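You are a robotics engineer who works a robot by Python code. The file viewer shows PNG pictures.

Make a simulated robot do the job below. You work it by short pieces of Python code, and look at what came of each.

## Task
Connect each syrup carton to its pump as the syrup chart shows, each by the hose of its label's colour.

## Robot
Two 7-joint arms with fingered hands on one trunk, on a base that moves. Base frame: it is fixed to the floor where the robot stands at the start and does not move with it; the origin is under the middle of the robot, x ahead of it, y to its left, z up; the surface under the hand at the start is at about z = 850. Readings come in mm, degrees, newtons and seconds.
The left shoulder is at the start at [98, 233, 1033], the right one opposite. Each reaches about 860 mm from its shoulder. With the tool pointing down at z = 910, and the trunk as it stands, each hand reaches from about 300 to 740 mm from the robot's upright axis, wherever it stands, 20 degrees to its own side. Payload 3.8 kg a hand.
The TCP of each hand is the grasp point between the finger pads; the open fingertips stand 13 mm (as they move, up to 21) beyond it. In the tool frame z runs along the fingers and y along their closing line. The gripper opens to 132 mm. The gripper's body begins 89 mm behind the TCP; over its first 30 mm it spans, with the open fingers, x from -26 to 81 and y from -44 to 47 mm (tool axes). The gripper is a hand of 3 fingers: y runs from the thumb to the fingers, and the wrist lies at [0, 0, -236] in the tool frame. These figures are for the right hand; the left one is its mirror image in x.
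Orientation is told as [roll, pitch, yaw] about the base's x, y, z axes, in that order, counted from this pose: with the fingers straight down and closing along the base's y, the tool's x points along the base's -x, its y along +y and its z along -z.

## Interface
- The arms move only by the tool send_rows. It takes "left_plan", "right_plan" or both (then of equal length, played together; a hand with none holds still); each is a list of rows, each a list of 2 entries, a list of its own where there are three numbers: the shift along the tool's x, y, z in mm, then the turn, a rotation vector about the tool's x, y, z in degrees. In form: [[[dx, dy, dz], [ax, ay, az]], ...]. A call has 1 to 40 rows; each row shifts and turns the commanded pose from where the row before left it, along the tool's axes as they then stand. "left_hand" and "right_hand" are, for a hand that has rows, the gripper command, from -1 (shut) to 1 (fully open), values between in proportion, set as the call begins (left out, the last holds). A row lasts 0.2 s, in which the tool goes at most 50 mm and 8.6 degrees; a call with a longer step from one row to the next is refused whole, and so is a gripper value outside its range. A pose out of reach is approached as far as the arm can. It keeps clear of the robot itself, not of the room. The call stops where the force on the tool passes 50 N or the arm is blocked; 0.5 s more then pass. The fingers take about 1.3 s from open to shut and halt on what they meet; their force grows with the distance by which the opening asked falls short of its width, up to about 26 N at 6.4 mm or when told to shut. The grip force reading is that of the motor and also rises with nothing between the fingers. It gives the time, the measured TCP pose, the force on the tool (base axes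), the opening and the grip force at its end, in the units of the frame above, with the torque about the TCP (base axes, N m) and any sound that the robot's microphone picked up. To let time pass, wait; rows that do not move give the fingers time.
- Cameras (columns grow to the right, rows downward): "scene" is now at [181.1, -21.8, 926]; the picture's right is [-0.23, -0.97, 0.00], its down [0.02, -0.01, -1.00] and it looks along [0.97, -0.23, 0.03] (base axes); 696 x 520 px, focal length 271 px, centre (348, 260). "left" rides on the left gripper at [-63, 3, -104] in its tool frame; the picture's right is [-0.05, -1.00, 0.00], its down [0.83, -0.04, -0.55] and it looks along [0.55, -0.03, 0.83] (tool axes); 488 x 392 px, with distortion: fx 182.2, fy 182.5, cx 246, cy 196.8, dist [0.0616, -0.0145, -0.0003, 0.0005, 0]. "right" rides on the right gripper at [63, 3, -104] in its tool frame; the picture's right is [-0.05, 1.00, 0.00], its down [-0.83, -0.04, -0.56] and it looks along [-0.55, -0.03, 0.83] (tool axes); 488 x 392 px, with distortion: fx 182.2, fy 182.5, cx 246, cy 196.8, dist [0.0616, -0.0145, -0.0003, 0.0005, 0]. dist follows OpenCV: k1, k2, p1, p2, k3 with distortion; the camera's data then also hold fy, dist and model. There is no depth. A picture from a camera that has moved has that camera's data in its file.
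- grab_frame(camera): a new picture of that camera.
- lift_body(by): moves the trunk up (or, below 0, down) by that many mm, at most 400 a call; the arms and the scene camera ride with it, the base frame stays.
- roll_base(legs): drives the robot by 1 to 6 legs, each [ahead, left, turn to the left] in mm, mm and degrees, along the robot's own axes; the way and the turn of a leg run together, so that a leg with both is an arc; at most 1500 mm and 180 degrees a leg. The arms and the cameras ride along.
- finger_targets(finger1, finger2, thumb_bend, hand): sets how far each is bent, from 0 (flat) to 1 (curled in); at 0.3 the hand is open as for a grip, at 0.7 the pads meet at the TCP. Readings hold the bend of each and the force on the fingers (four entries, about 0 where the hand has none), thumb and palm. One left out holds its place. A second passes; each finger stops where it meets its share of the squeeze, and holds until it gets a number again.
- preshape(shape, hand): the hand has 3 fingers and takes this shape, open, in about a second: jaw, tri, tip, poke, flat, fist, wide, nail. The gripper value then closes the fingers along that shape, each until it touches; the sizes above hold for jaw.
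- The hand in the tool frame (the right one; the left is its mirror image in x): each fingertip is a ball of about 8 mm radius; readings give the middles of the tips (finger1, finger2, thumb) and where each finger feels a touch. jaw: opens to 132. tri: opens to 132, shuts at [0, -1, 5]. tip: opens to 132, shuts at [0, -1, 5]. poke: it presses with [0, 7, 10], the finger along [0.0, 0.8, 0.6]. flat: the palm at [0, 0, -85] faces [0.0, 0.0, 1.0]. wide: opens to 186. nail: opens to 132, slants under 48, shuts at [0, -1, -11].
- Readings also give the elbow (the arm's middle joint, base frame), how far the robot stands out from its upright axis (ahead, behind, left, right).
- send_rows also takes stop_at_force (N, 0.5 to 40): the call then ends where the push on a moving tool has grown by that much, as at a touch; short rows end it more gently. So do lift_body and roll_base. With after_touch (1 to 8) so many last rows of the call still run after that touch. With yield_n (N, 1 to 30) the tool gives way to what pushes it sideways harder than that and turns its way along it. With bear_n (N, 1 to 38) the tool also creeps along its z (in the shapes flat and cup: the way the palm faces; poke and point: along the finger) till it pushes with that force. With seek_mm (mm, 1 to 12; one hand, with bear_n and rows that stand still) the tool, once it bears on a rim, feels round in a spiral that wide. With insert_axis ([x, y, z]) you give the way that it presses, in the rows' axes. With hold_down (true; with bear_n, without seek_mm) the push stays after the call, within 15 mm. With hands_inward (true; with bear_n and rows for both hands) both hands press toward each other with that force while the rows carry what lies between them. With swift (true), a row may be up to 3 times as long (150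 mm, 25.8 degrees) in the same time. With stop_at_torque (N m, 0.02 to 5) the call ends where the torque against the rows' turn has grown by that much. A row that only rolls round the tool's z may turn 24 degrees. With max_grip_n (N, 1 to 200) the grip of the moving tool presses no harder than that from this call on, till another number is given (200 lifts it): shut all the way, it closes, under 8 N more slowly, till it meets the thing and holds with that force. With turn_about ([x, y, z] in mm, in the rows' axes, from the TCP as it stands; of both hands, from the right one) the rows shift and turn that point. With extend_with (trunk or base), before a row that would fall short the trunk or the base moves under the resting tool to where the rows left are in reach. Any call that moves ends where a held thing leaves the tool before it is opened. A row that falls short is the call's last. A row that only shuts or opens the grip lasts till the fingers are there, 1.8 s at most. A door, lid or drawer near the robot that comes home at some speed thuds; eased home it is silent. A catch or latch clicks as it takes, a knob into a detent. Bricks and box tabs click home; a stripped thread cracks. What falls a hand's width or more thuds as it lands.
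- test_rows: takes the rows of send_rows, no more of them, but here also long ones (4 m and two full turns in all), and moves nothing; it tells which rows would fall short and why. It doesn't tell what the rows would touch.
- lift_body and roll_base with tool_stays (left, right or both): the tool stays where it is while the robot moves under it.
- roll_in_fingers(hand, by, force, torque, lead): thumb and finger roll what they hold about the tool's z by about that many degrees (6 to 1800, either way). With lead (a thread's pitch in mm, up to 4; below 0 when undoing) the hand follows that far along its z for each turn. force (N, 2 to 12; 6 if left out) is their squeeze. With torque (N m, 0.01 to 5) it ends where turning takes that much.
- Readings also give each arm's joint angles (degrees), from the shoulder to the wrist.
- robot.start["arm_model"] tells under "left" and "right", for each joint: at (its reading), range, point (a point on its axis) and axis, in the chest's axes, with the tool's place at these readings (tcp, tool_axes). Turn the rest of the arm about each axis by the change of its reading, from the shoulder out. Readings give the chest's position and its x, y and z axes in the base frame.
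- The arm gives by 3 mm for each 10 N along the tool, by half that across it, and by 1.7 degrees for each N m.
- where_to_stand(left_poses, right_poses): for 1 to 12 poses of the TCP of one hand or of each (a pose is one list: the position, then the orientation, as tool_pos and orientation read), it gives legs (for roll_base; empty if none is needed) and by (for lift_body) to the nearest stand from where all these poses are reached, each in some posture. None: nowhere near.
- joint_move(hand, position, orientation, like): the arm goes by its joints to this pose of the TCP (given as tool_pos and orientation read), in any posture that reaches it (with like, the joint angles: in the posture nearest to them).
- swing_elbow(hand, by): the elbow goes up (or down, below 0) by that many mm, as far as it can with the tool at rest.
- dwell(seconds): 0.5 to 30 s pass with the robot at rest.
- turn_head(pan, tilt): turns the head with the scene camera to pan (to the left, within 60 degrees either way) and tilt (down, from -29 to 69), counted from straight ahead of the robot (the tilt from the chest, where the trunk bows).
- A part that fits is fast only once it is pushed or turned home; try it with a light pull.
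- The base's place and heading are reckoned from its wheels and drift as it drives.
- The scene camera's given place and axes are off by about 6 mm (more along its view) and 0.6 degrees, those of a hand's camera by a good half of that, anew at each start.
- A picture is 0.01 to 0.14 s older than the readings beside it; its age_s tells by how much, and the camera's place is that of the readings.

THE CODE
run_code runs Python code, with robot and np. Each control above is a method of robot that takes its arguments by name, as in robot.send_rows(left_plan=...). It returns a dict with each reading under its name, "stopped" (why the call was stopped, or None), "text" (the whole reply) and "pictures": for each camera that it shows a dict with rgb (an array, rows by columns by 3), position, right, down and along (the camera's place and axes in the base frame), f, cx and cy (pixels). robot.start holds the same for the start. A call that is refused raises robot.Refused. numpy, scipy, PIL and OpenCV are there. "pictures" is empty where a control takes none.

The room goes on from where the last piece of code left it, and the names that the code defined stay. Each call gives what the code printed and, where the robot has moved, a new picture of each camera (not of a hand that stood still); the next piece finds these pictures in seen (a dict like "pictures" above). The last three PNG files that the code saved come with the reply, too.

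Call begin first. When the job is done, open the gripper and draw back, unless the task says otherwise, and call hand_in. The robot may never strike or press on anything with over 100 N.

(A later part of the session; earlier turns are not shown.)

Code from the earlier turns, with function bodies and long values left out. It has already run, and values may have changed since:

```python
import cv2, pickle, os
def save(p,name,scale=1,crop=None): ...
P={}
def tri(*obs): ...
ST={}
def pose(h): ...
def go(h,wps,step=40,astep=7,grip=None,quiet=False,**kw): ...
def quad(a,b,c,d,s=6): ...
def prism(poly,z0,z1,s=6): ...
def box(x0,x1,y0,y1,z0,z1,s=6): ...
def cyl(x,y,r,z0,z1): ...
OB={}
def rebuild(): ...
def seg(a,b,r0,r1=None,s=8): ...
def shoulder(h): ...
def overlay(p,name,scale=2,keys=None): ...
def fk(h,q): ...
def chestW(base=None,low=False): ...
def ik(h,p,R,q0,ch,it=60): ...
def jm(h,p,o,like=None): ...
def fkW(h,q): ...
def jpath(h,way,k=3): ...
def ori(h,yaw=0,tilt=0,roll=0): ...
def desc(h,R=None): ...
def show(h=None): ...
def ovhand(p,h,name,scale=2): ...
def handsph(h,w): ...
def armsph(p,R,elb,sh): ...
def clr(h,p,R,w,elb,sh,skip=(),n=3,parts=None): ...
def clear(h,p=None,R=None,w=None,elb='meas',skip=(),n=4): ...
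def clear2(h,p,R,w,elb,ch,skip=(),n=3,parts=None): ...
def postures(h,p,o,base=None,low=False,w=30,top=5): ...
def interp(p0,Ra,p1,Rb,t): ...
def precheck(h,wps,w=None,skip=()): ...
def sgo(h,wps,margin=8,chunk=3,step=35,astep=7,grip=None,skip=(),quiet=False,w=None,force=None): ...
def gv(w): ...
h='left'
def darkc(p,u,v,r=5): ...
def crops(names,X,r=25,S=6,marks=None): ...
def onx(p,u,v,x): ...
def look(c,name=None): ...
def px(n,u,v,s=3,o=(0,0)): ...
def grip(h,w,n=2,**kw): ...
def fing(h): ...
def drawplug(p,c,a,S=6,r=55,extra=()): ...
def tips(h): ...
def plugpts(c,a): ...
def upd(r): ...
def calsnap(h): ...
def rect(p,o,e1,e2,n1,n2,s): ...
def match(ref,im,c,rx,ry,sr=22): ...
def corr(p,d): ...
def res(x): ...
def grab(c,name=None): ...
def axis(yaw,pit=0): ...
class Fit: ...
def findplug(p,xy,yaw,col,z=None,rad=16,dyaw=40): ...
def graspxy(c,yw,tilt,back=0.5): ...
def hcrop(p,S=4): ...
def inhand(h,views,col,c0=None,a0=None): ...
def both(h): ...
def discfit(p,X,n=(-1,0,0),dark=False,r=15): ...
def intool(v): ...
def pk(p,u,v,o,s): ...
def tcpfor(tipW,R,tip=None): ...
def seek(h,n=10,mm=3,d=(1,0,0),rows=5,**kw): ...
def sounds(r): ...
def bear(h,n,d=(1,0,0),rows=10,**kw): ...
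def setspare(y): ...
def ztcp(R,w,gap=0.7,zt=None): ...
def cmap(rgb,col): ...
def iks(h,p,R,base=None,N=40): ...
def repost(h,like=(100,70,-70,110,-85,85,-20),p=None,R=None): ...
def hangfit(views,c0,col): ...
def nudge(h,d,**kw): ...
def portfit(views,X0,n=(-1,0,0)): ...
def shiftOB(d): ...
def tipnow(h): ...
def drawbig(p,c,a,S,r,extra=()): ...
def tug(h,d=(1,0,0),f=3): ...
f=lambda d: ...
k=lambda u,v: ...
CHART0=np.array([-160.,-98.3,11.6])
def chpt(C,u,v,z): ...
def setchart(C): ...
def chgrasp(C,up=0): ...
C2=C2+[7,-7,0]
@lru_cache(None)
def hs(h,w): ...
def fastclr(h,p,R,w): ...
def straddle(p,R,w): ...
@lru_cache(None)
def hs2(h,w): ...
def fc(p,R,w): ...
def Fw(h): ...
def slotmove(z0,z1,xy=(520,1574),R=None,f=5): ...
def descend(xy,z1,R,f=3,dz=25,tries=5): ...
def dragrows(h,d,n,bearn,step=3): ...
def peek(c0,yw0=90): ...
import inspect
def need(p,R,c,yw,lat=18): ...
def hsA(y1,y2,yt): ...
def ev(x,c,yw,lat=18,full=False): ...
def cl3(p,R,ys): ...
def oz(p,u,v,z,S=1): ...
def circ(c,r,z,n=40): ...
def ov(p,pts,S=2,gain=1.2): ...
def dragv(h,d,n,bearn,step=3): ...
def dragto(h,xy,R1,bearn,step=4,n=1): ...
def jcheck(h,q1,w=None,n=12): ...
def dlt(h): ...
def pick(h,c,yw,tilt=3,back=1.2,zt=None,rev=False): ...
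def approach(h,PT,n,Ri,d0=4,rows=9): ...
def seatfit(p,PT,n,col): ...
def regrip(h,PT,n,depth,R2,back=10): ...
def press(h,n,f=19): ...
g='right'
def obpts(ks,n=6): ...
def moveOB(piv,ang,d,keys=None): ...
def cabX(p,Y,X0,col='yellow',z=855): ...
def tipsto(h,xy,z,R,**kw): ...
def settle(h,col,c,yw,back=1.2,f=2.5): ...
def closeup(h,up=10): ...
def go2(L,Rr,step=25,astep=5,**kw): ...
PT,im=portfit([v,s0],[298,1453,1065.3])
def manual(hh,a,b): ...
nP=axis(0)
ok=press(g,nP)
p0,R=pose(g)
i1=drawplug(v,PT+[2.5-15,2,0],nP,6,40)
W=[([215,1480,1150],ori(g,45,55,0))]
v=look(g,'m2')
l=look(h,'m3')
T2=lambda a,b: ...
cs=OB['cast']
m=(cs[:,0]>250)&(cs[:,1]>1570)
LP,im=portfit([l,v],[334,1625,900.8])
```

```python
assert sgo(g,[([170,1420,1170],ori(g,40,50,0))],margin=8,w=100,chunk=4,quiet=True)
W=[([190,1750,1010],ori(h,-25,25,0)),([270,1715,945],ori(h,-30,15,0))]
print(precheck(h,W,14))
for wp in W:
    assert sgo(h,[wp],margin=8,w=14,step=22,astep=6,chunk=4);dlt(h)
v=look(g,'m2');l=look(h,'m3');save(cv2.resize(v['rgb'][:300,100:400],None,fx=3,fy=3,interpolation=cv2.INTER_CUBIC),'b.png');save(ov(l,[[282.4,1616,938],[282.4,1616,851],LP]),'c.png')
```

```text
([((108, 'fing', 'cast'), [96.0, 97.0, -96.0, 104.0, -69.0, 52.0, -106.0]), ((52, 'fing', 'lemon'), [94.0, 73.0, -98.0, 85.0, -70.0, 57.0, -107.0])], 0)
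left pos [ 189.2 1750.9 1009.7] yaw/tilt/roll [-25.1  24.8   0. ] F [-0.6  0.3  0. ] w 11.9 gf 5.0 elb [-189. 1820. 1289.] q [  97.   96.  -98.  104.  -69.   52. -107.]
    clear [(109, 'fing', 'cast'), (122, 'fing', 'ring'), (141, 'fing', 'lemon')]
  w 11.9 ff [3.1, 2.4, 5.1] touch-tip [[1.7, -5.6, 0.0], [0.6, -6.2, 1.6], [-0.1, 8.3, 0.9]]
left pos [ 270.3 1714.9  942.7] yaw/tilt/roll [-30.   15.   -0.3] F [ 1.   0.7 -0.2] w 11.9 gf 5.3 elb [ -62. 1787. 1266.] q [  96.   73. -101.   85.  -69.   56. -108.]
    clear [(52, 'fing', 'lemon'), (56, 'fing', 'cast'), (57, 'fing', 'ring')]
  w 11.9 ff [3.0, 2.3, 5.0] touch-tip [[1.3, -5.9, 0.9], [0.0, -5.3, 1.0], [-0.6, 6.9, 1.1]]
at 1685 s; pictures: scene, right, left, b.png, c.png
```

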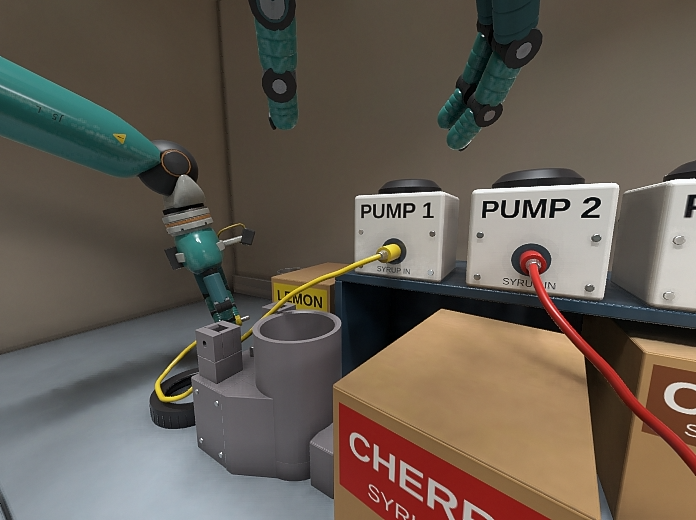

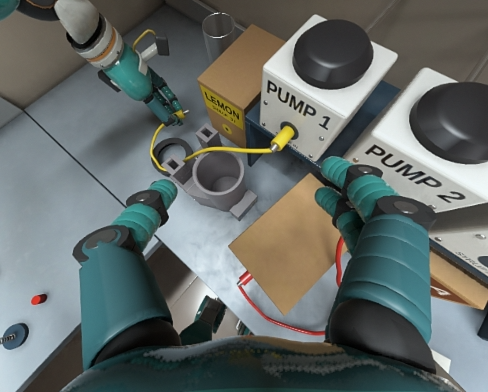

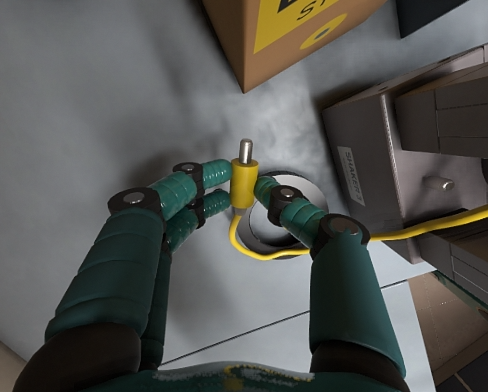

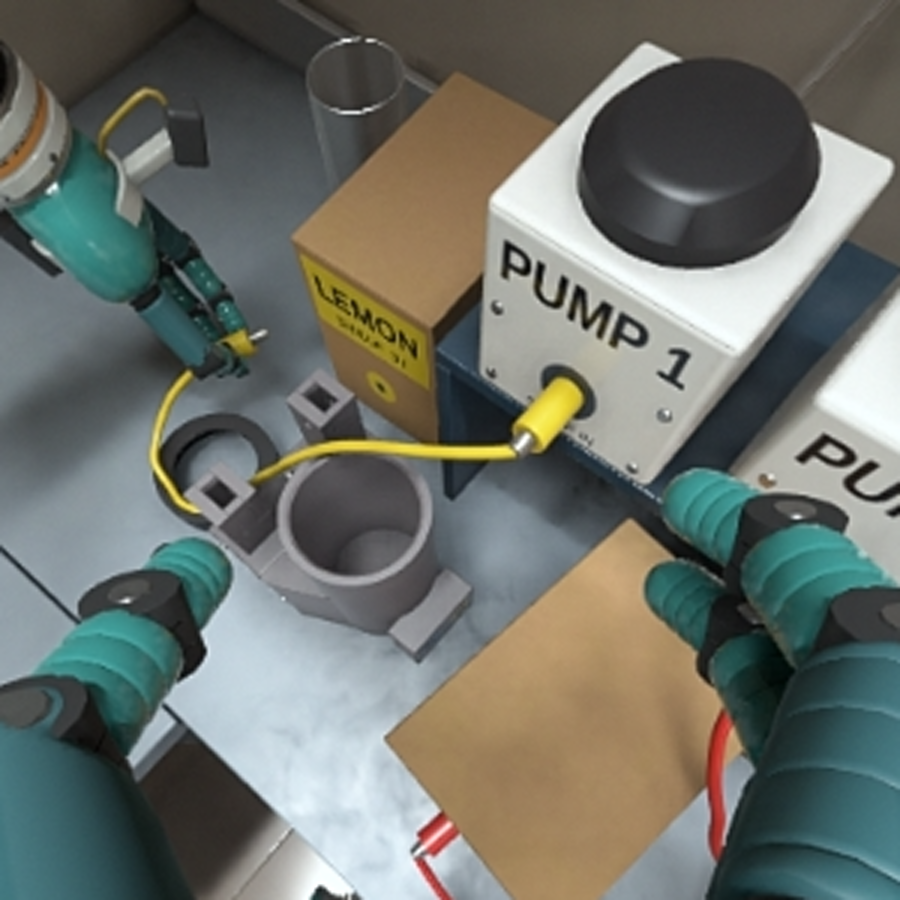

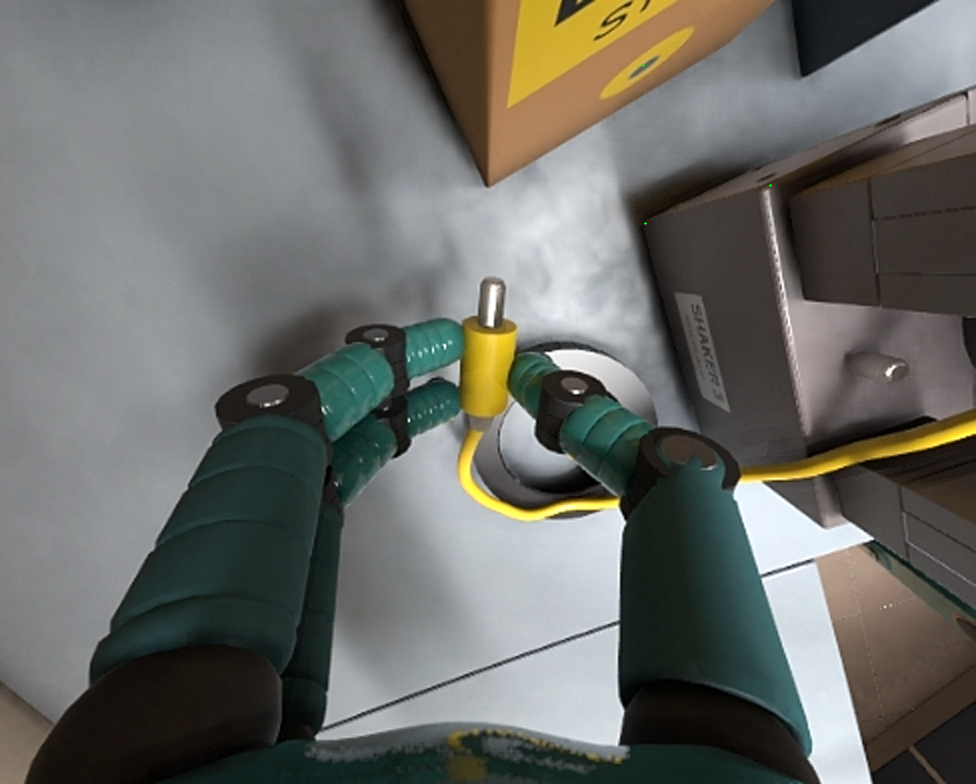

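```python
print('bottom corner',oz(l,488,185,851,2),oz(l,775,0,851,2) )
l0=P['m3'] 
for X_ in(332,333.5,335): print(discfit(l,[X_,1621,900.7])[0])
print('hole',onx(l,(645.5+.5)/2-.5,(68+.5)/2-.5,333.5))
blk=np.vstack([box(157,282.4,1570,1616,851,938,3),box(247,276,1577,1612.5,938,989,3)])
cs=OB['cast'];OB['cast']=np.vstack([cs[~((cs[:,0]>235)&(cs[:,1]>1572))],blk]);print(OB['lemon'].min(0),OB['lemon'].max(0))
OB['lemon']=OB['lemon']+[333.5-OB['lemon'][:,0].min(),1562-OB['lemon'][:,1].min(),0];rebuild()
TIP=np.array([-29.5,0,6.2]);LP=np.array([333.5,1621.3,900.7]);nL=axis(-0.9)
for yw_ in(-4,0):
  Ri=ori(h,yw_,3,0)
  for dy in(60,30,15,0): print(yw_,dy,clear(h,tcpfor(LP+[-4,dy,0],Ri),Ri,w=12,elb=None))
```

```text
bottom corner [ 334.1 1680.   851. ] [ 338.9 1540.7  851. ]
[ 332.  1623.   904.1]
[ 333.5 1619.7  897.4]
[ 335.  1617.7  907.2]
hole [ 333.5 1616.9  892.8]
[ 337.4 1567.7  851. ] [ 517.4 1686.7 1002. ]
-4 60 [(8, 'cam', 'lemon'), (16, 'body', 'lemon'), (18, 'fing', 'cast'), (18, 'fing', 'lemon')]
-4 30 [(3, 'fing', 'cast'), (8, 'cam', 'lemon'), (11, 'fing', 'lemon'), (15, 'body', 'cast')]
-4 15 [(3, 'fing', 'cast'), (8, 'body', 'cast'), (8, 'cam', 'lemon'), (10, 'fing', 'lemon')]
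-4 0 [(3, 'fing', 'cast'), (7, 'body', 'cast'), (8, 'cam', 'lemon'), (10, 'fing', 'lemon')]
0 60 [(8, 'cam', 'lemon'), (16, 'body', 'lemon'), (18, 'fing', 'cast'), (18, 'fing', 'lemon')]
0 30 [(5, 'fing', 'cast'), (8, 'cam', 'lemon'), (13, 'fing', 'lemon'), (14, 'body', 'cast')]
0 15 [(5, 'fing', 'cast'), (8, 'body', 'cast'), (8, 'cam', 'lemon'), (13, 'fing', 'lemon')]
0 0 [(5, 'fing', 'cast'), (8, 'body', 'cast'), (8, 'cam', 'lemon'), (13, 'fing', 'lemon')]
at 1685 s; pictures: none, as the robot has not moved
```

```python
LP=np.array([333,1621,900.7]);Ri=ori(h,-2,3,0)
assert sgo(h,[(tcpfor(LP+[-22,70,12],Ri),Ri),(tcpfor(LP+[-5,62,1],Ri),Ri)],margin=4,w=12,step=15,astep=5,chunk=4);dlt(h)
r=go(h,[(tcpfor(LP+[-4.5,30,0.5],Ri),Ri),(tcpfor(LP+[-4,0,0],Ri),Ri)],step=4,stop_at_force=3.5);dlt(h);print(tipnow(h)-LP,ST['left_finger forces'])
v=look(g,'m2');s=look('scene','s1')
save(np.hstack([drawplug(v,tipnow(h)-29*nL,nL,10,28,[LP]),drawplug(s,tipnow(h)-29*nL,nL,10,28,[LP])]),'a.png')
```

```text
left pos [ 296.8 1683.8  906.1] yaw/tilt/roll [-1.6  2.6 -0.2] F [ 0.4  0.5 -0.9] w 11.9 gf 4.8 elb [  12. 1729. 1250.] q [  98.   56. -107.   71.  -68.   64.  -76.]
    clear [(8, 'cam', 'lemon'), (19, 'body', 'lemon'), (19, 'fing', 'cast')]
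  w 11.9 ff [3.0, 2.2, 5.0] touch-tip [[1.7, -5.2, 0.4], [1.0, -6.4, 0.9], [0.3, 5.9, 0.6]]
left pos [ 301.  1621.2  904.9] yaw/tilt/roll [-2.1  3.1  0.1] F [ 0.6  0.7 -0.7] w 11.9 gf 5.2 elb [  23. 1711. 1253.] q [ 100.   52. -107.   76.  -71.   63.  -66.]
    clear [(5, 'fing', 'cast'), (7, 'cam', 'lemon'), (8, 'body', 'cast')]
  w 11.9 ff [3.0, 2.1, 4.9] touch-tip [[1.7, -6.2, 0.8], [0.5, -5.9, 2.1], [0.0, 7.3, 0.9]]
[-2.3 -0.9 -0.4] [3.0, 2.1, 0.0, 0.0, 4.9, 0.0]
at 1693 s; pictures: scene, left, a.png
```

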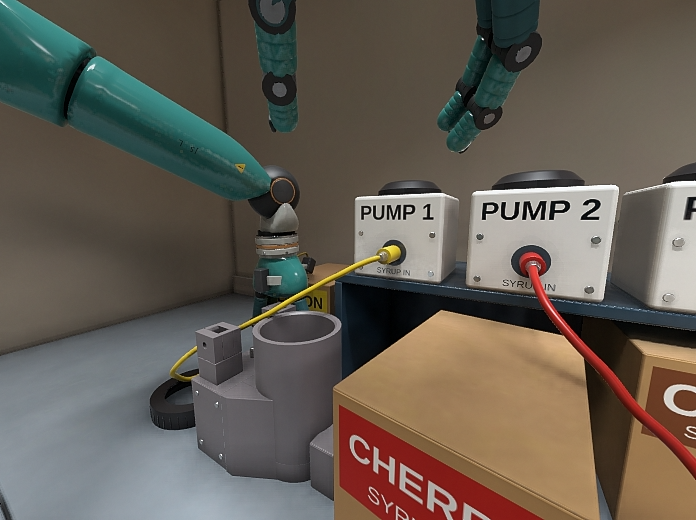

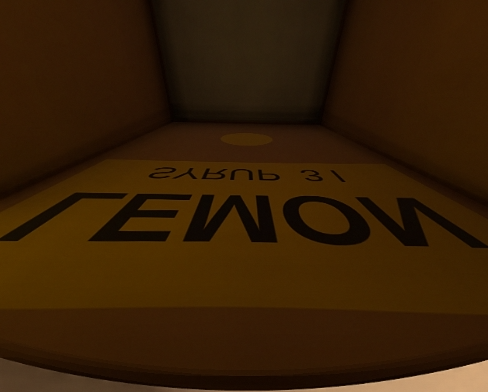

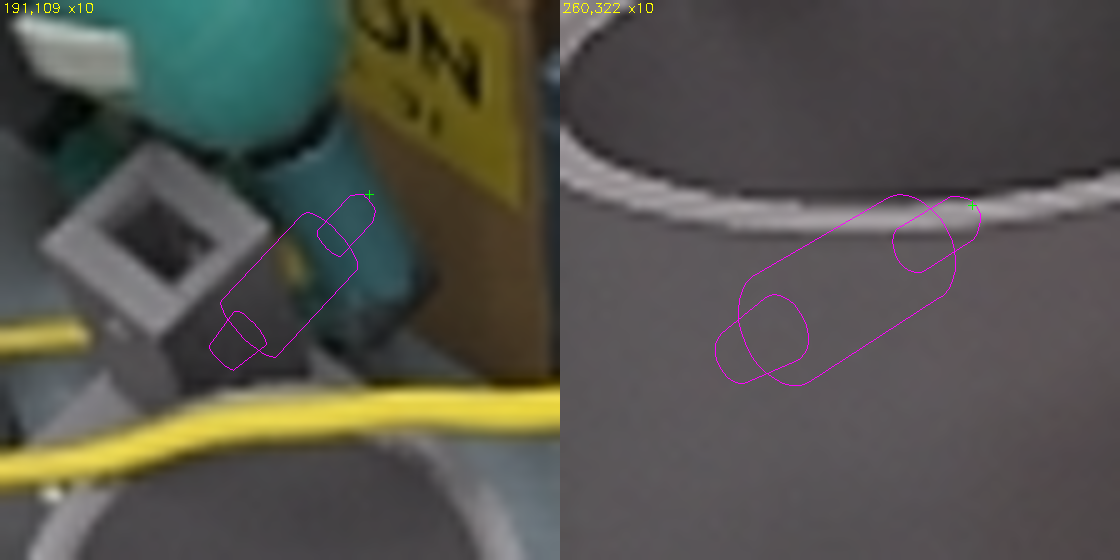

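```python
nudge(h,[0,0.9,0.7]);print(tipnow(h)-LP)
p0,R=pose(h)
r=upd(robot.send_rows(left_plan=[[(R.T@(1.5*nL)).tolist(),[0,0,0]]]*8,stop_at_force=3));print(bool(r['stopped']),tipnow(h)-LP,Fw(h));dlt(h)
r=seek(h,8,3,d=nL,max_grip_n=9,left_hand=-1);print(tipnow(h)-LP,Fw(h));dlt(h);print(ST['left_finger forces'])
```

```text
[-3.1  2.9  0.7]
True [1.4 1.  0.3] [-0.5 -0.  -0.3]
  w 11.9 ff [3.2, 1.9, 5.0] touch-tip [[1.9, -5.3, 0.8], [-0.1, -5.9, 1.4], [-0.2, 7.4, 0.1]]
["left joints allow a turn about the tool's z of: [100.0, -260.0]", 'the left tool went since the first touch: [2.1, -4.7, 1.5]', 'trunk travel left (down, up): [-482.0, -1.0]']
[8.9 2.  1.1] [ 0.8 -5.7  0.3]
  w 13.3 ff [3.1, 3.2, 11.7] touch-tip [[0.7, -5.8, -0.1], [-0.6, -6.0, 0.0], [-1.0, 5.5, 2.7]]
[3.1, 3.2, 0.0, 0.1, 11.7, 0.1]
at 1712 s; pictures: scene, left
```

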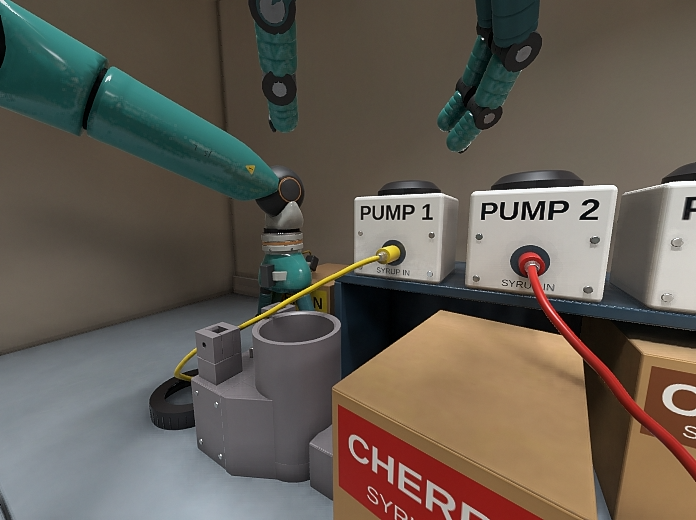

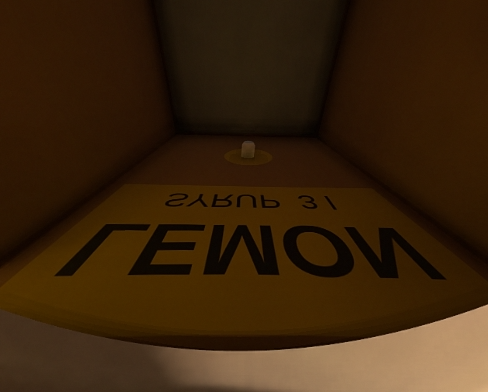

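```python
nudge(h,[0,-2,-0.5]);print(tipnow(h)-LP,Fw(h))
r=bear(h,9,d=nL,rows=6);print(tipnow(h)-LP,Fw(h));dlt(h)
nudge(h,-2*nL);print(Fw(h),tipnow(h)-LP);dep=(tipnow(h)-LP)@nL-0.7
Tm=tips(h);yc=(Tm[:2,1].mean()+Tm[2,1])/2;print('centre Y',yc,'z',Tm[:,2])
grip(h,28,n=4);dlt(h);print(Fw(h))
regrip(h,np.array([LP[0],yc,LP[2]]),nL,dep,ori(h,-1,4,0),back=10);print(Fw(h),ST['left_finger forces'])
```

```text
[9.  1.8 0.9] [-0.1 -3.5  0.1]
[]
[7.5 2.9 1.3] [-9.6 -4.2  2.1]
  w 13.2 ff [3.9, 3.2, 10.9] touch-tip [[0.6, -6.3, -0.6], [-0.1, -6.2, -0.3], [-1.5, 6.7, 2.0]]
[-4.6 -3.6  0.8] [7.2 2.7 1.5]
centre Y 1622.7143281349151 z [903.  901.9 903.7]
  w 26.6 ff [0.0, 0.0, 0.1] touch-tip [None, None, None]
[-0.1 -0.1 -0.3]
[ 300.2 1623.2  905.3] [(8, 'fing', 'lemon'), (9, 'cam', 'lemon'), (9, 'fing', 'cast'), (10, 'body', 'cast')]
err [-1.2 -2.6  4.3]
[[ 313.9 1645.2  901.9]
 [ 288.6 1645.5  899.3]
 [ 300.3 1599.8  901.8]]
[-1.7 -0.5 -0.5] [0.0, 0.0, 0.0, 0.1, 0.0, 0.0]
at 1722 s; pictures: scene, right, left
```

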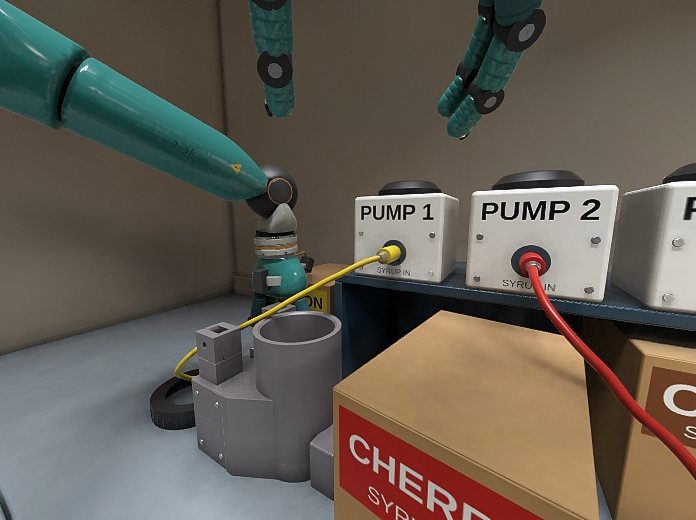

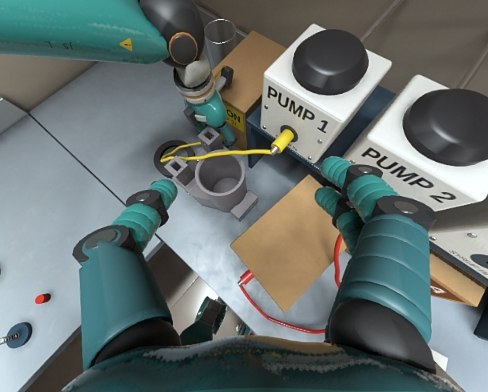

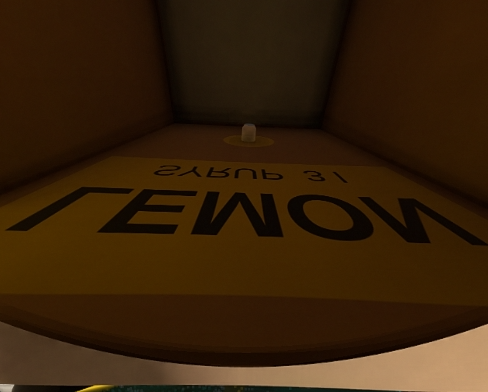

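```python
nudge(h,[0.5,-1.8,0]);print(tips(h))
ok=press(h,nL,f=17);print(ok)
if ok: tug(h,nL,f=3)
```

```text
[[ 314.4 1642.8  902.9]
 [ 289.1 1643.1  900.3]
 [ 300.8 1597.4  902.8]]
  w 10.2 ff [7.9, 6.8, 16.0] touch-tip [[1.3, -5.5, -0.5], [-3.1, -5.2, -1.1], [-0.4, 6.7, 1.5]]
[ 300.9 1620.8  906.3] [0.3 1.2 0.5]
['heard: snap']
[ 7.9  1.4 -1.9] [-15.9   1.1   1.6] None
  w 10.2 ff [9.0, 10.0, 17.3] touch-tip [[0.8, -5.3, 0.4], [-2.2, -4.6, 0.4], [-0.1, 6.1, 1.8]]
True
tug (N, mm): [(-11.9, -0.1), (-8.2, -0.3), (-3.3, -0.6), (-1.0, -2.5), (0.4, -2.8), (3.2, -2.9)]
at 1731 s; pictures: scene, left
```

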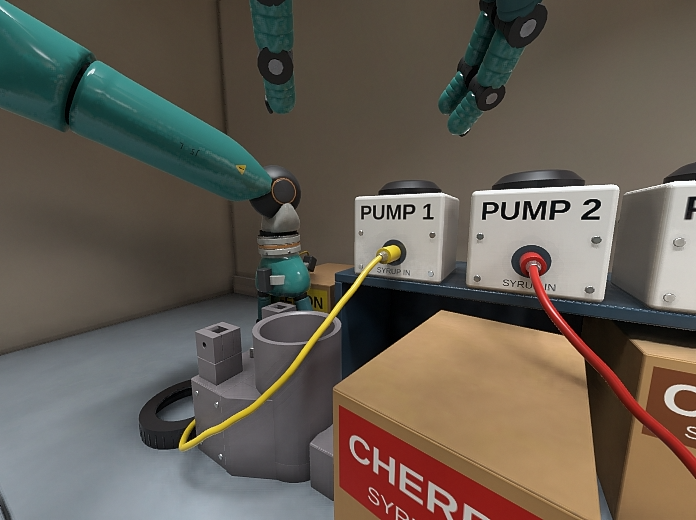

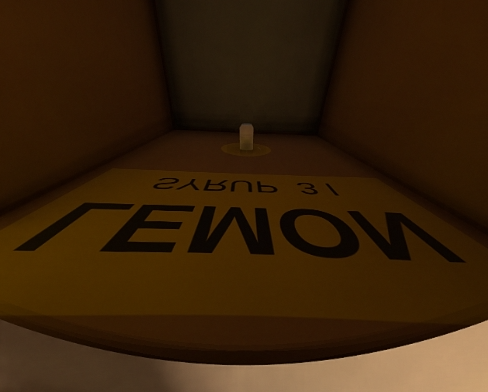

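```python
grip(h,34,n=5);print(Fw(h),ST['left_finger forces'])
p0,R=pose(h)
r=go(h,[(p0+[-1,0,60],R),(p0+[-2,0,125],R)],step=5,stop_at_force=4);assert not r['stopped']
assert sgo(h,[([255,1690,1060],ori(h,-25,25,0))],margin=8,w=100,grip=gv(100),chunk=4)
l=look(h,'m3');v=look(g,'m2')
save(ov(l,np.vstack([circ((204,1695),52,872),[[282.4,1616,938],[282.4,1616,851],LP]])),'c.png');save(cv2.resize(v['rgb'][:300,100:400],None,fx=3,fy=3,interpolation=cv2.INTER_CUBIC),'b.png')
```

```text
[ 0.1 -1.1  0.3] [0.0, 0.0, 0.0, 0.1, 0.0, 0.0]
left pos [ 305.  1621.2 1029.3] yaw/tilt/roll [-1.   4.2  0. ] F [ 0.5 -0.5 -0.2] w 36.2 gf 0.2 elb [   6. 1717. 1303.] q [ 108.   57. -100.   76.  -69.   76.  -66.]
    clear [(20, 'fing', 'lemon'), (38, 'fing', 'cast'), (43, 'fing', 'shelf')]
left pos [ 255.2 1690.1 1059.9] yaw/tilt/roll [-24.7  25.1  -0.1] F [-0.5 -0.8 -0.8] w 99.3 gf 0.1 elb [-122. 1804. 1301.] q [104.  85. -94.  99. -70.  58. -96.]
    clear [(65, 'fing', 'cast'), (83, 'fing', 'lemon'), (118, 'fing', 'shelf')]
at 1744 s; pictures: scene, right, left, c.png, b.png
```

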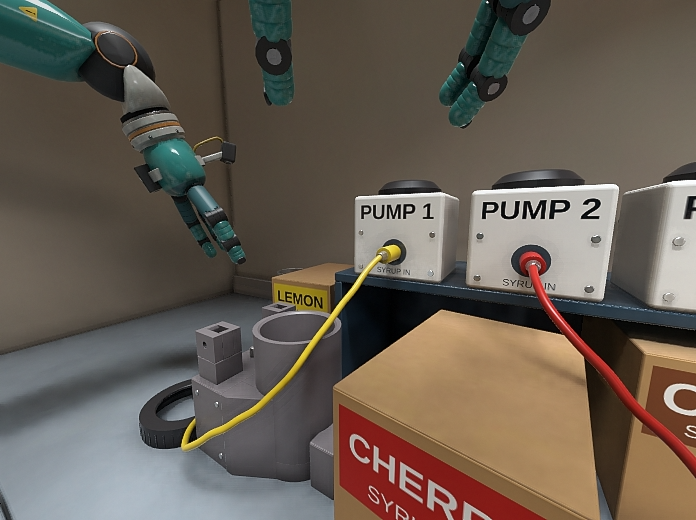

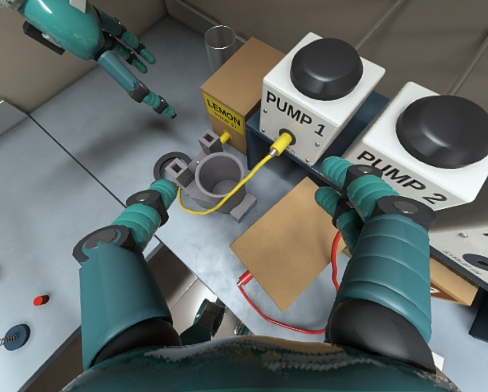

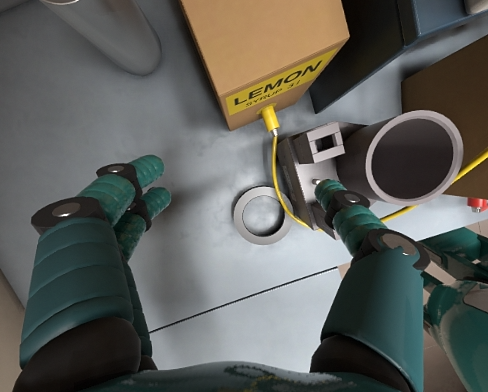

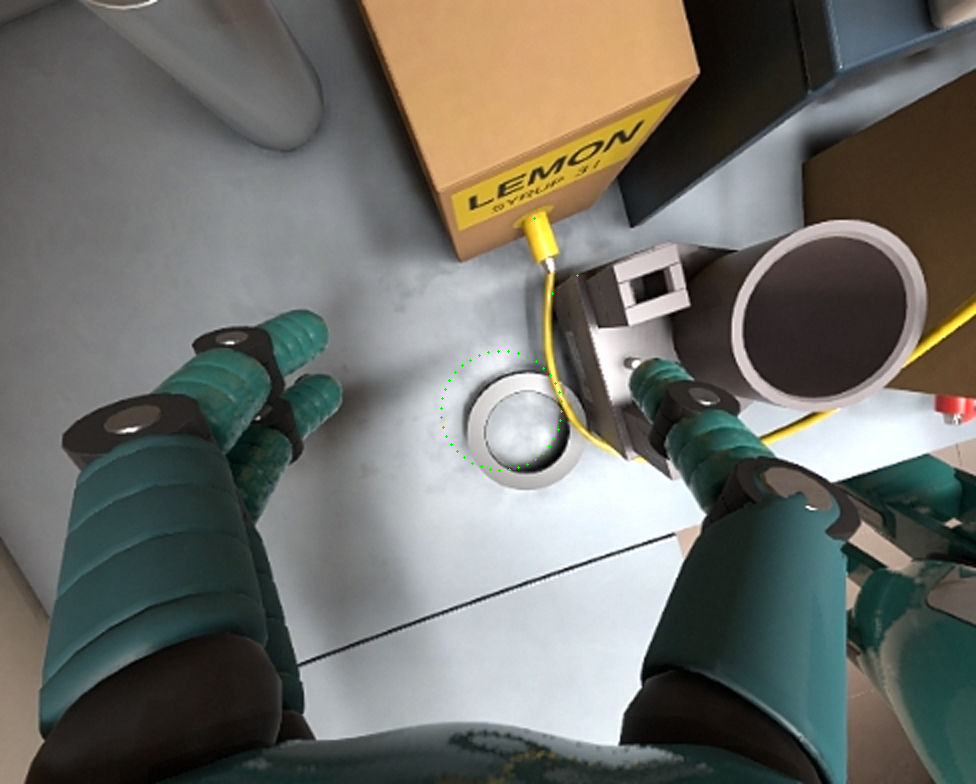

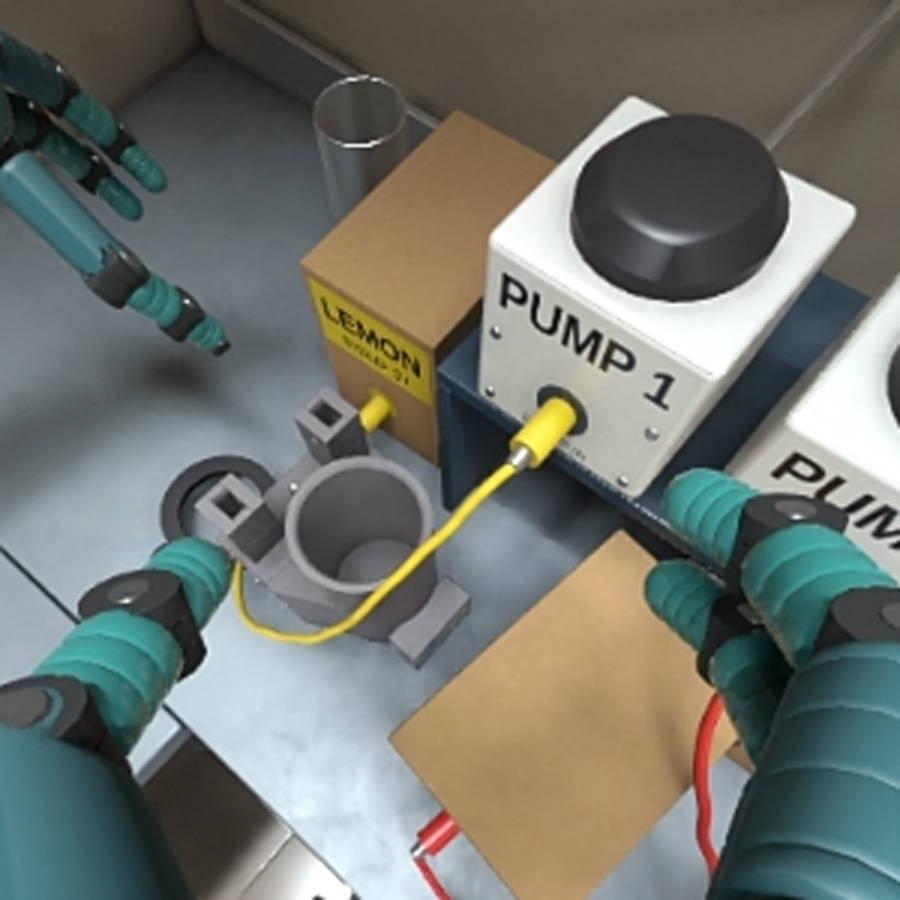

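```python
rc=oz(l,526.5,431,872,2);print(rc,[oz(l,u,v_,872,2) for u,v_ in((468,431),(585,431),(527,489))])
RING0=np.array([205,1692.])
assert sgo(h,[([rc[0]+5,rc[1]+15,1020],ori(h,40,5,0)),([rc[0],rc[1]+4,960],ori(h,85,-8,0))],margin=6,w=126,grip=gv(126),chunk=4)
l=look(h,'m3');save(ov(l,np.vstack([circ(rc,50,872)]+[[*t[:2],860] for t in tips(h)])),'c.png')
```

```text
[ 179.9 1680.7  872. ] [array([ 198.8, 1728. ,  872. ]), array([ 161.1, 1633.4,  872. ]), array([ 130.4, 1699. ,  872. ])]
left pos [ 178.8 1683.7  960.5] yaw/tilt/roll [85.2 -7.8  0.3] F [ 1.4 -0.1  0.4] w 126.0 gf 0.1 elb [ -86. 1790. 1295.] q [ 104.   78. -108.   98.  -65.   67.   13.]
    clear [(56, 'fing', 'cast'), (75, 'fing', 'lemon'), (76, 'fing', 'ring')]
at 1751 s; pictures: scene, left, c.png
```

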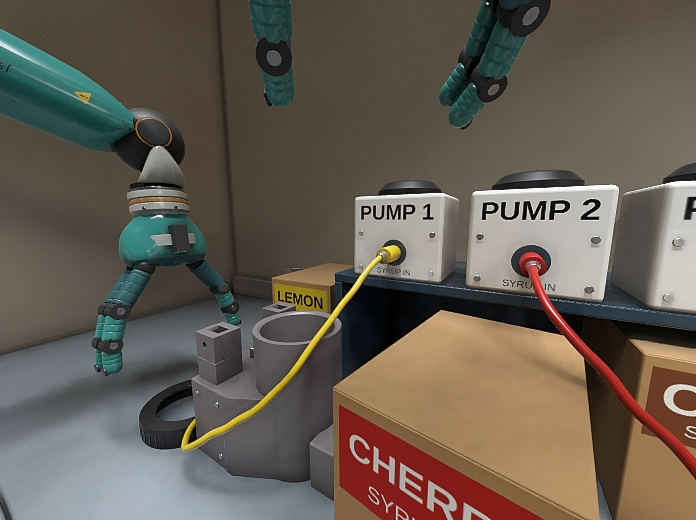

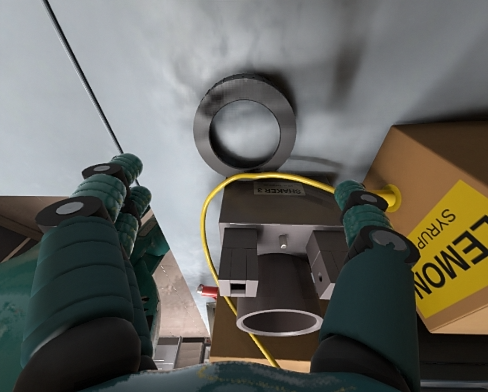

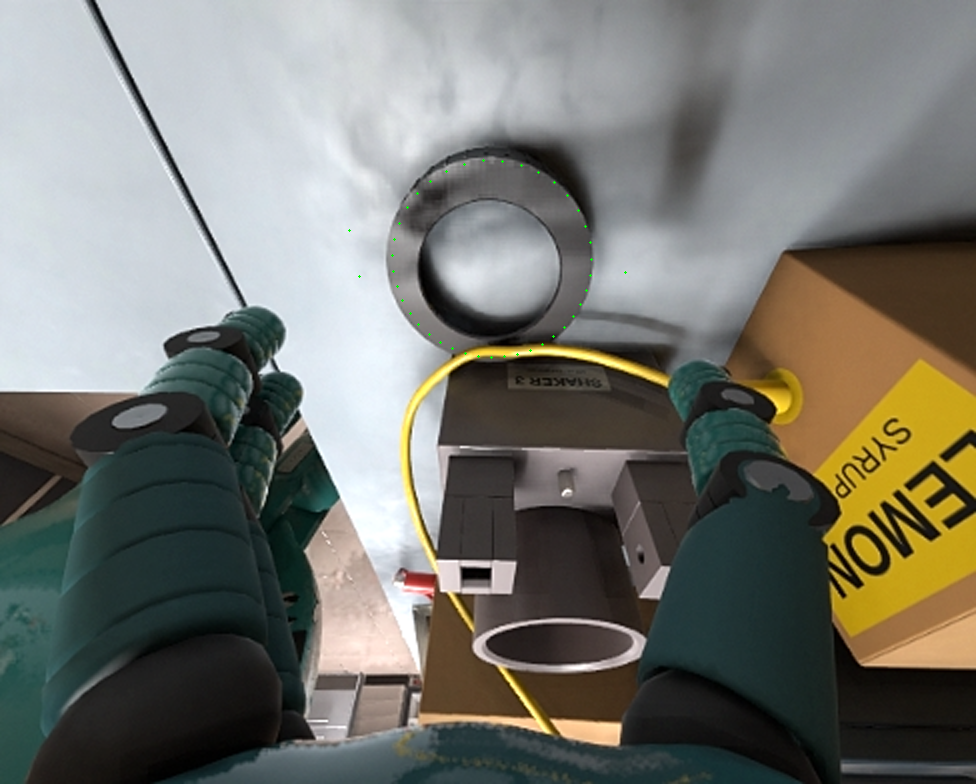

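```python
Rr=ori(h,85,-8,0);pr0=np.array([179.3,1681.5,868.5])
assert sgo(h,[(pr0+[0,0,25],Rr)],margin=4,w=126,step=20,skip=('ring',),quiet=True)
r=go(h,[(pr0,Rr)],step=4,stop_at_force=3);print(tips(h))
grip(h,0,n=10,max_grip_n=4);dlt(h);p0,R=pose(h)
assert ST['left_grip_width']>85
d=np.array([*(RING0-[179,1680.7]),0])
go(h,[(p0+[0,0,4],R),(p0+d+[0,0,4],R),(p0+d+[0,0,0.3],R)],step=3,quiet=True);print(Fw(h));dlt(h)
grip(h,126,n=5)
assert sgo(h,[(p0+d+[0,2,100],R)],margin=4,w=126,step=20,skip=('ring',),quiet=True)
l=look(h,'m3');save(ov(l,circ(RING0,51,872)),'c.png')
```

```text
left pos [ 178.4 1680.9  867. ] yaw/tilt/roll [85.  -7.7  0.2] F [ 0.5  0.6 -0.7] w 126.0 gf 0.1 elb [ -63. 1786. 1257.] q [  95.   72. -111.   95.  -69.   55.   13.]
    clear [(-6, 'fing', 'ring'), (34, 'cam', 'cast'), (50, 'fing', 'cast')]
[[ 108.5 1698.4  861. ]
 [ 106.7 1674.7  863.3]
 [ 250.9 1673.3  863. ]]
  w 96.8 ff [1.8, 2.1, 3.9] touch-tip [[1.1, -8.3, -0.8], [-3.0, -6.1, -0.7], [-0.6, 7.6, -2.5]]
[ 0.3 -0.6 -0.6]
  w 96.7 ff [1.8, 2.1, 4.0] touch-tip [[1.1, -6.8, 0.1], [-2.0, -6.1, -0.1], [-1.0, 6.1, -2.6]]
at 1767 s; pictures: scene, left, c.png
```

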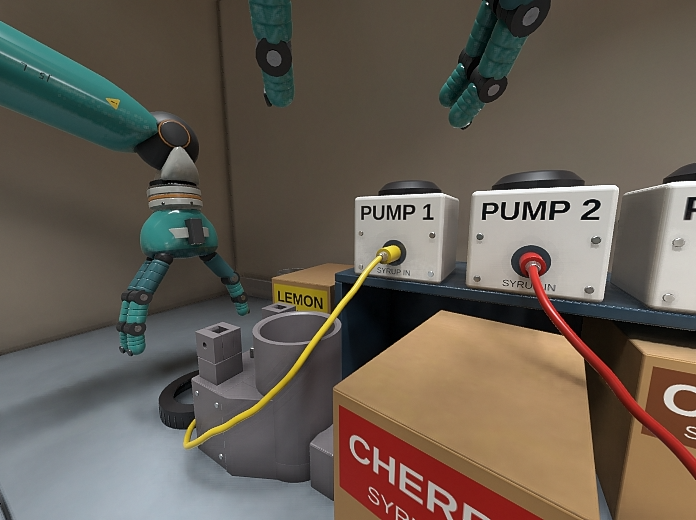

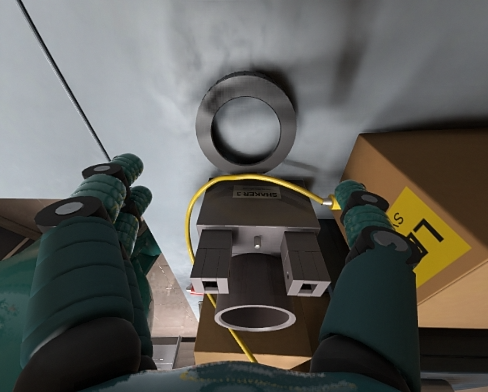

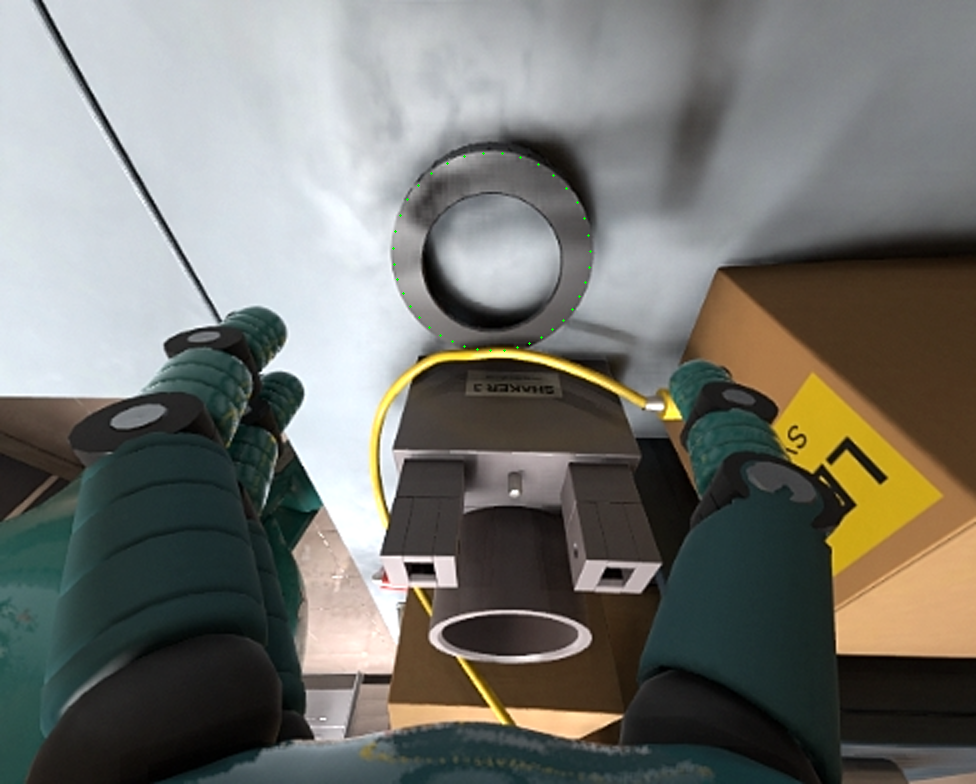

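```python
assert sgo(h,[([200,1700,1080],ori(h,50,10,0)),([170,1640,1250],ori(h,12,40,0))],margin=8,w=126,grip=gv(44),chunk=4,quiet=True)
assert sgo(g,[([190,1300,1190],ori(g,10,30,0)),([185,1190,1160],ori(g,0,15,0))],margin=8,w=100,chunk=4)
upd(robot.turn_head(pan=-25,tilt=22));s=look('scene','s1')
v=look(g,'m2');save(cv2.resize(v['rgb'],None,fx=2,fy=2,interpolation=cv2.INTER_CUBIC),'b.png');save(ov(v,obpts(['chart','cola'],5)),'c.png')
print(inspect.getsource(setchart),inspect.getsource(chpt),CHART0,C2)
```

```text
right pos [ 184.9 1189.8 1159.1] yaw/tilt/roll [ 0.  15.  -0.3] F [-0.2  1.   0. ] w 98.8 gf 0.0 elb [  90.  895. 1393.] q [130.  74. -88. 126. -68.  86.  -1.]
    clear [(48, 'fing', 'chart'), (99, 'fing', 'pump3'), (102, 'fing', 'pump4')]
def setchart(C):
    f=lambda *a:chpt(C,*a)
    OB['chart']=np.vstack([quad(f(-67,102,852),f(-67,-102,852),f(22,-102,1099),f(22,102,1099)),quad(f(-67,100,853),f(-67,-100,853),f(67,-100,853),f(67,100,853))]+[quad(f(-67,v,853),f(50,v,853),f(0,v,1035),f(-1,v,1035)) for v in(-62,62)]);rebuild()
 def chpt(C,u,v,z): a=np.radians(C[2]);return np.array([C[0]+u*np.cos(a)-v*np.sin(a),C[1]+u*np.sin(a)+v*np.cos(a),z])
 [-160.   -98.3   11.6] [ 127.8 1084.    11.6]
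at 1779 s; pictures: scene, right, left, b.png, c.png
```

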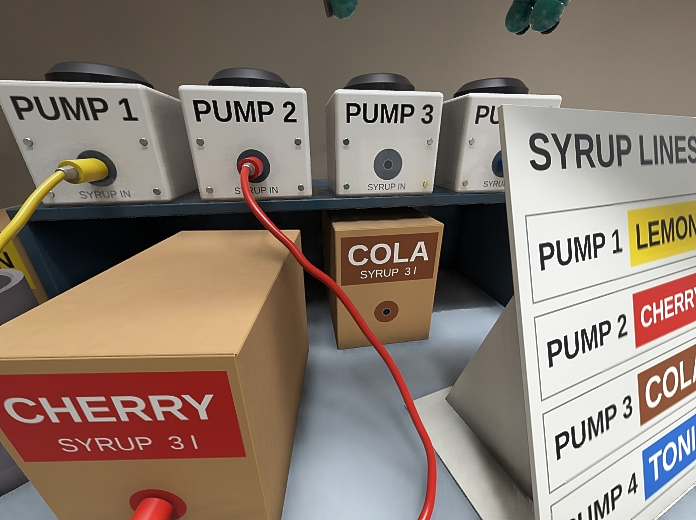

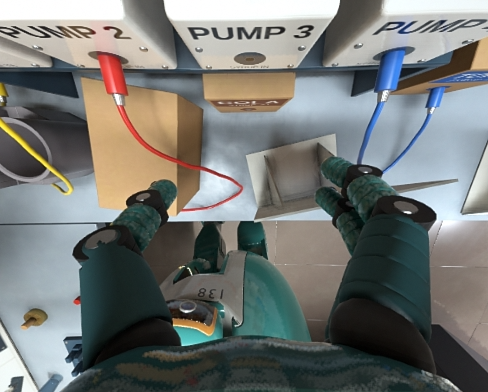

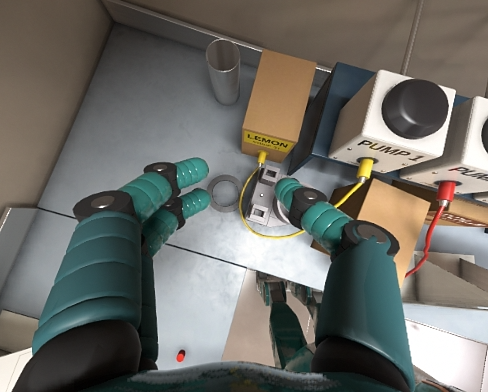

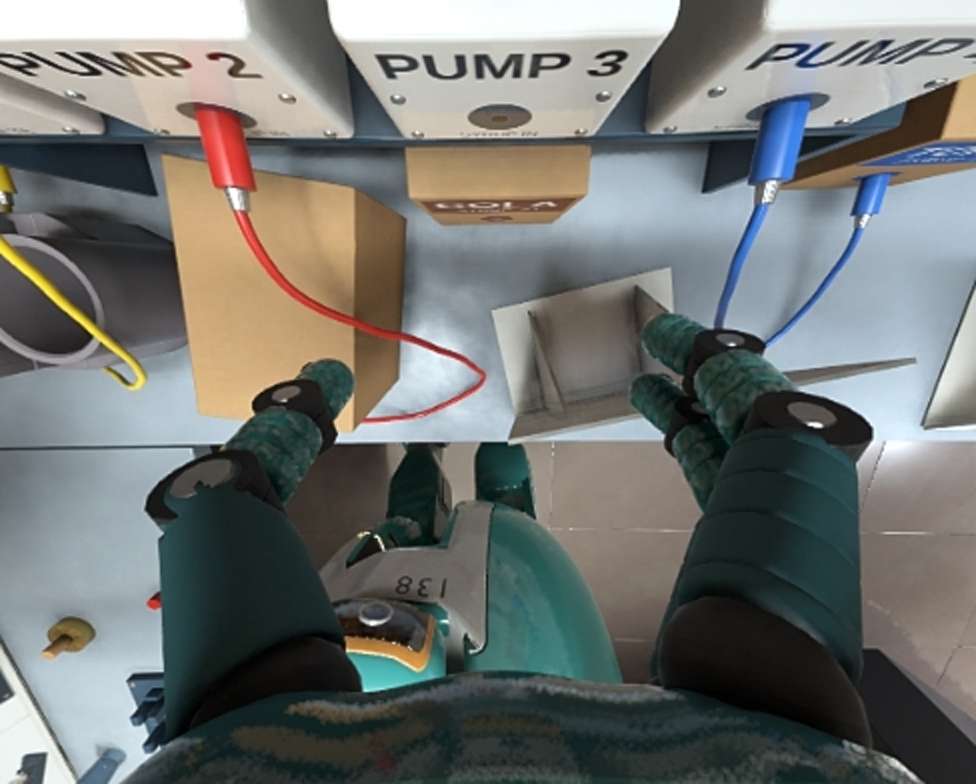

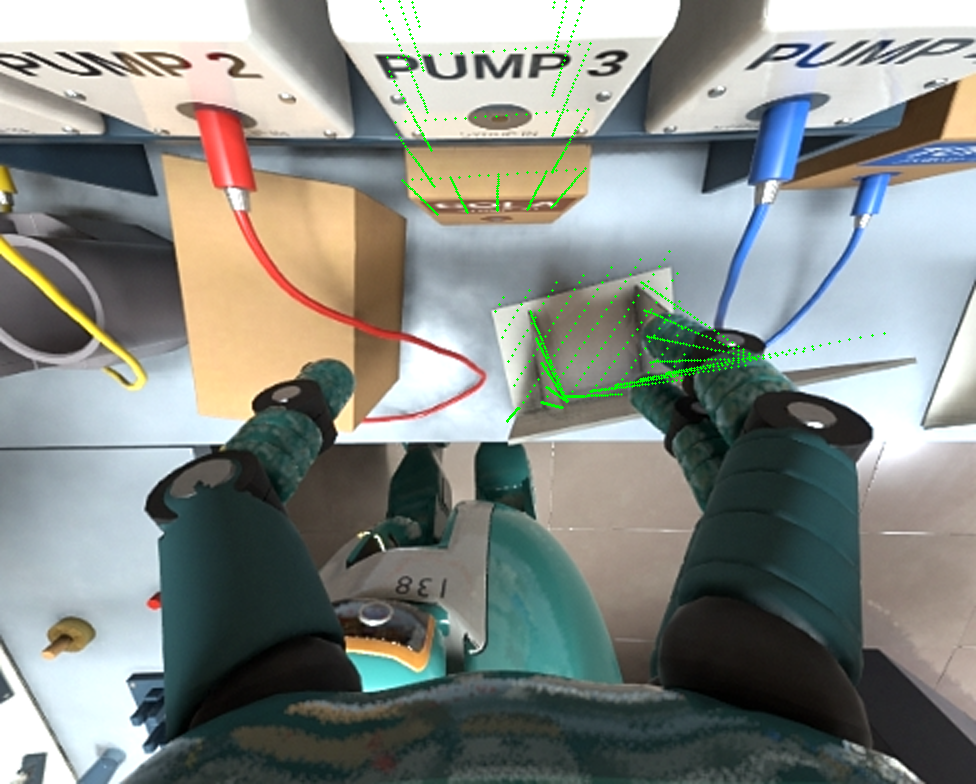

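```python
CP,im=portfit([v,s],[270,1184,900.8]);P3,im2=portfit([v,s],[297,1183,1065.3]);save(np.hstack([im,im2]),'a.png')
print('cola top',oz(v,408,198,1002,2),oz(v,589,197,1002,2),'bottom',oz(v,438,225,851,2),oz(v,551,224,851,2))
print('shelf edge',oz(v,420,140,1031,2),oz(v,620,140,1031,2))
print('chart base',oz(v,492,309,853,2),oz(v,671,267,853,2),'top',tri(px('m2',509,441,2),(s,499,106)),oz(v,915,359,1099,2))
print('red loop',tri(px('m2',485,376,2),(s,432,470)),tri(px('m2',356,323,2),(s,302,259)))
print('chart vs start: centre',(oz(v,492,309,853,2)+oz(v,671,267,853,2))/2-67*axis(11.6)-P3,CHART0)
```

```text
port [ 271.7 1188.3  899. ] [5.4, 5.4]
port [ 296.6 1183.6 1065.1] [2.4, 2.4]
cola top [ 267.5 1245.  1002. ] [ 261.7 1124.9 1002. ] bottom [ 267.6 1247.5  851. ] [ 262.3 1128.3  851. ]
shelf edge [ 290.5 1228.4 1031. ] [ 284.1 1115.7 1031. ]
chart base [ 179.1 1194.7  853. ] [ 212.2 1000.   853. ] top (array([ 132.9, 1185.8, 1099.1]), [0.0, 0.0]) [ 167.7  993.4 1099. ]
red loop (array([ 107.8, 1205.7,  878.6]), [0.5, 0.5]) (array([ 188.1, 1285.3, 1010.1]), [5.6, 5.6])
chart vs start: centre [-166.6  -99.7 -212.1] [-160.   -98.3   11.6]
at 1779 s; pictures: a.png
```

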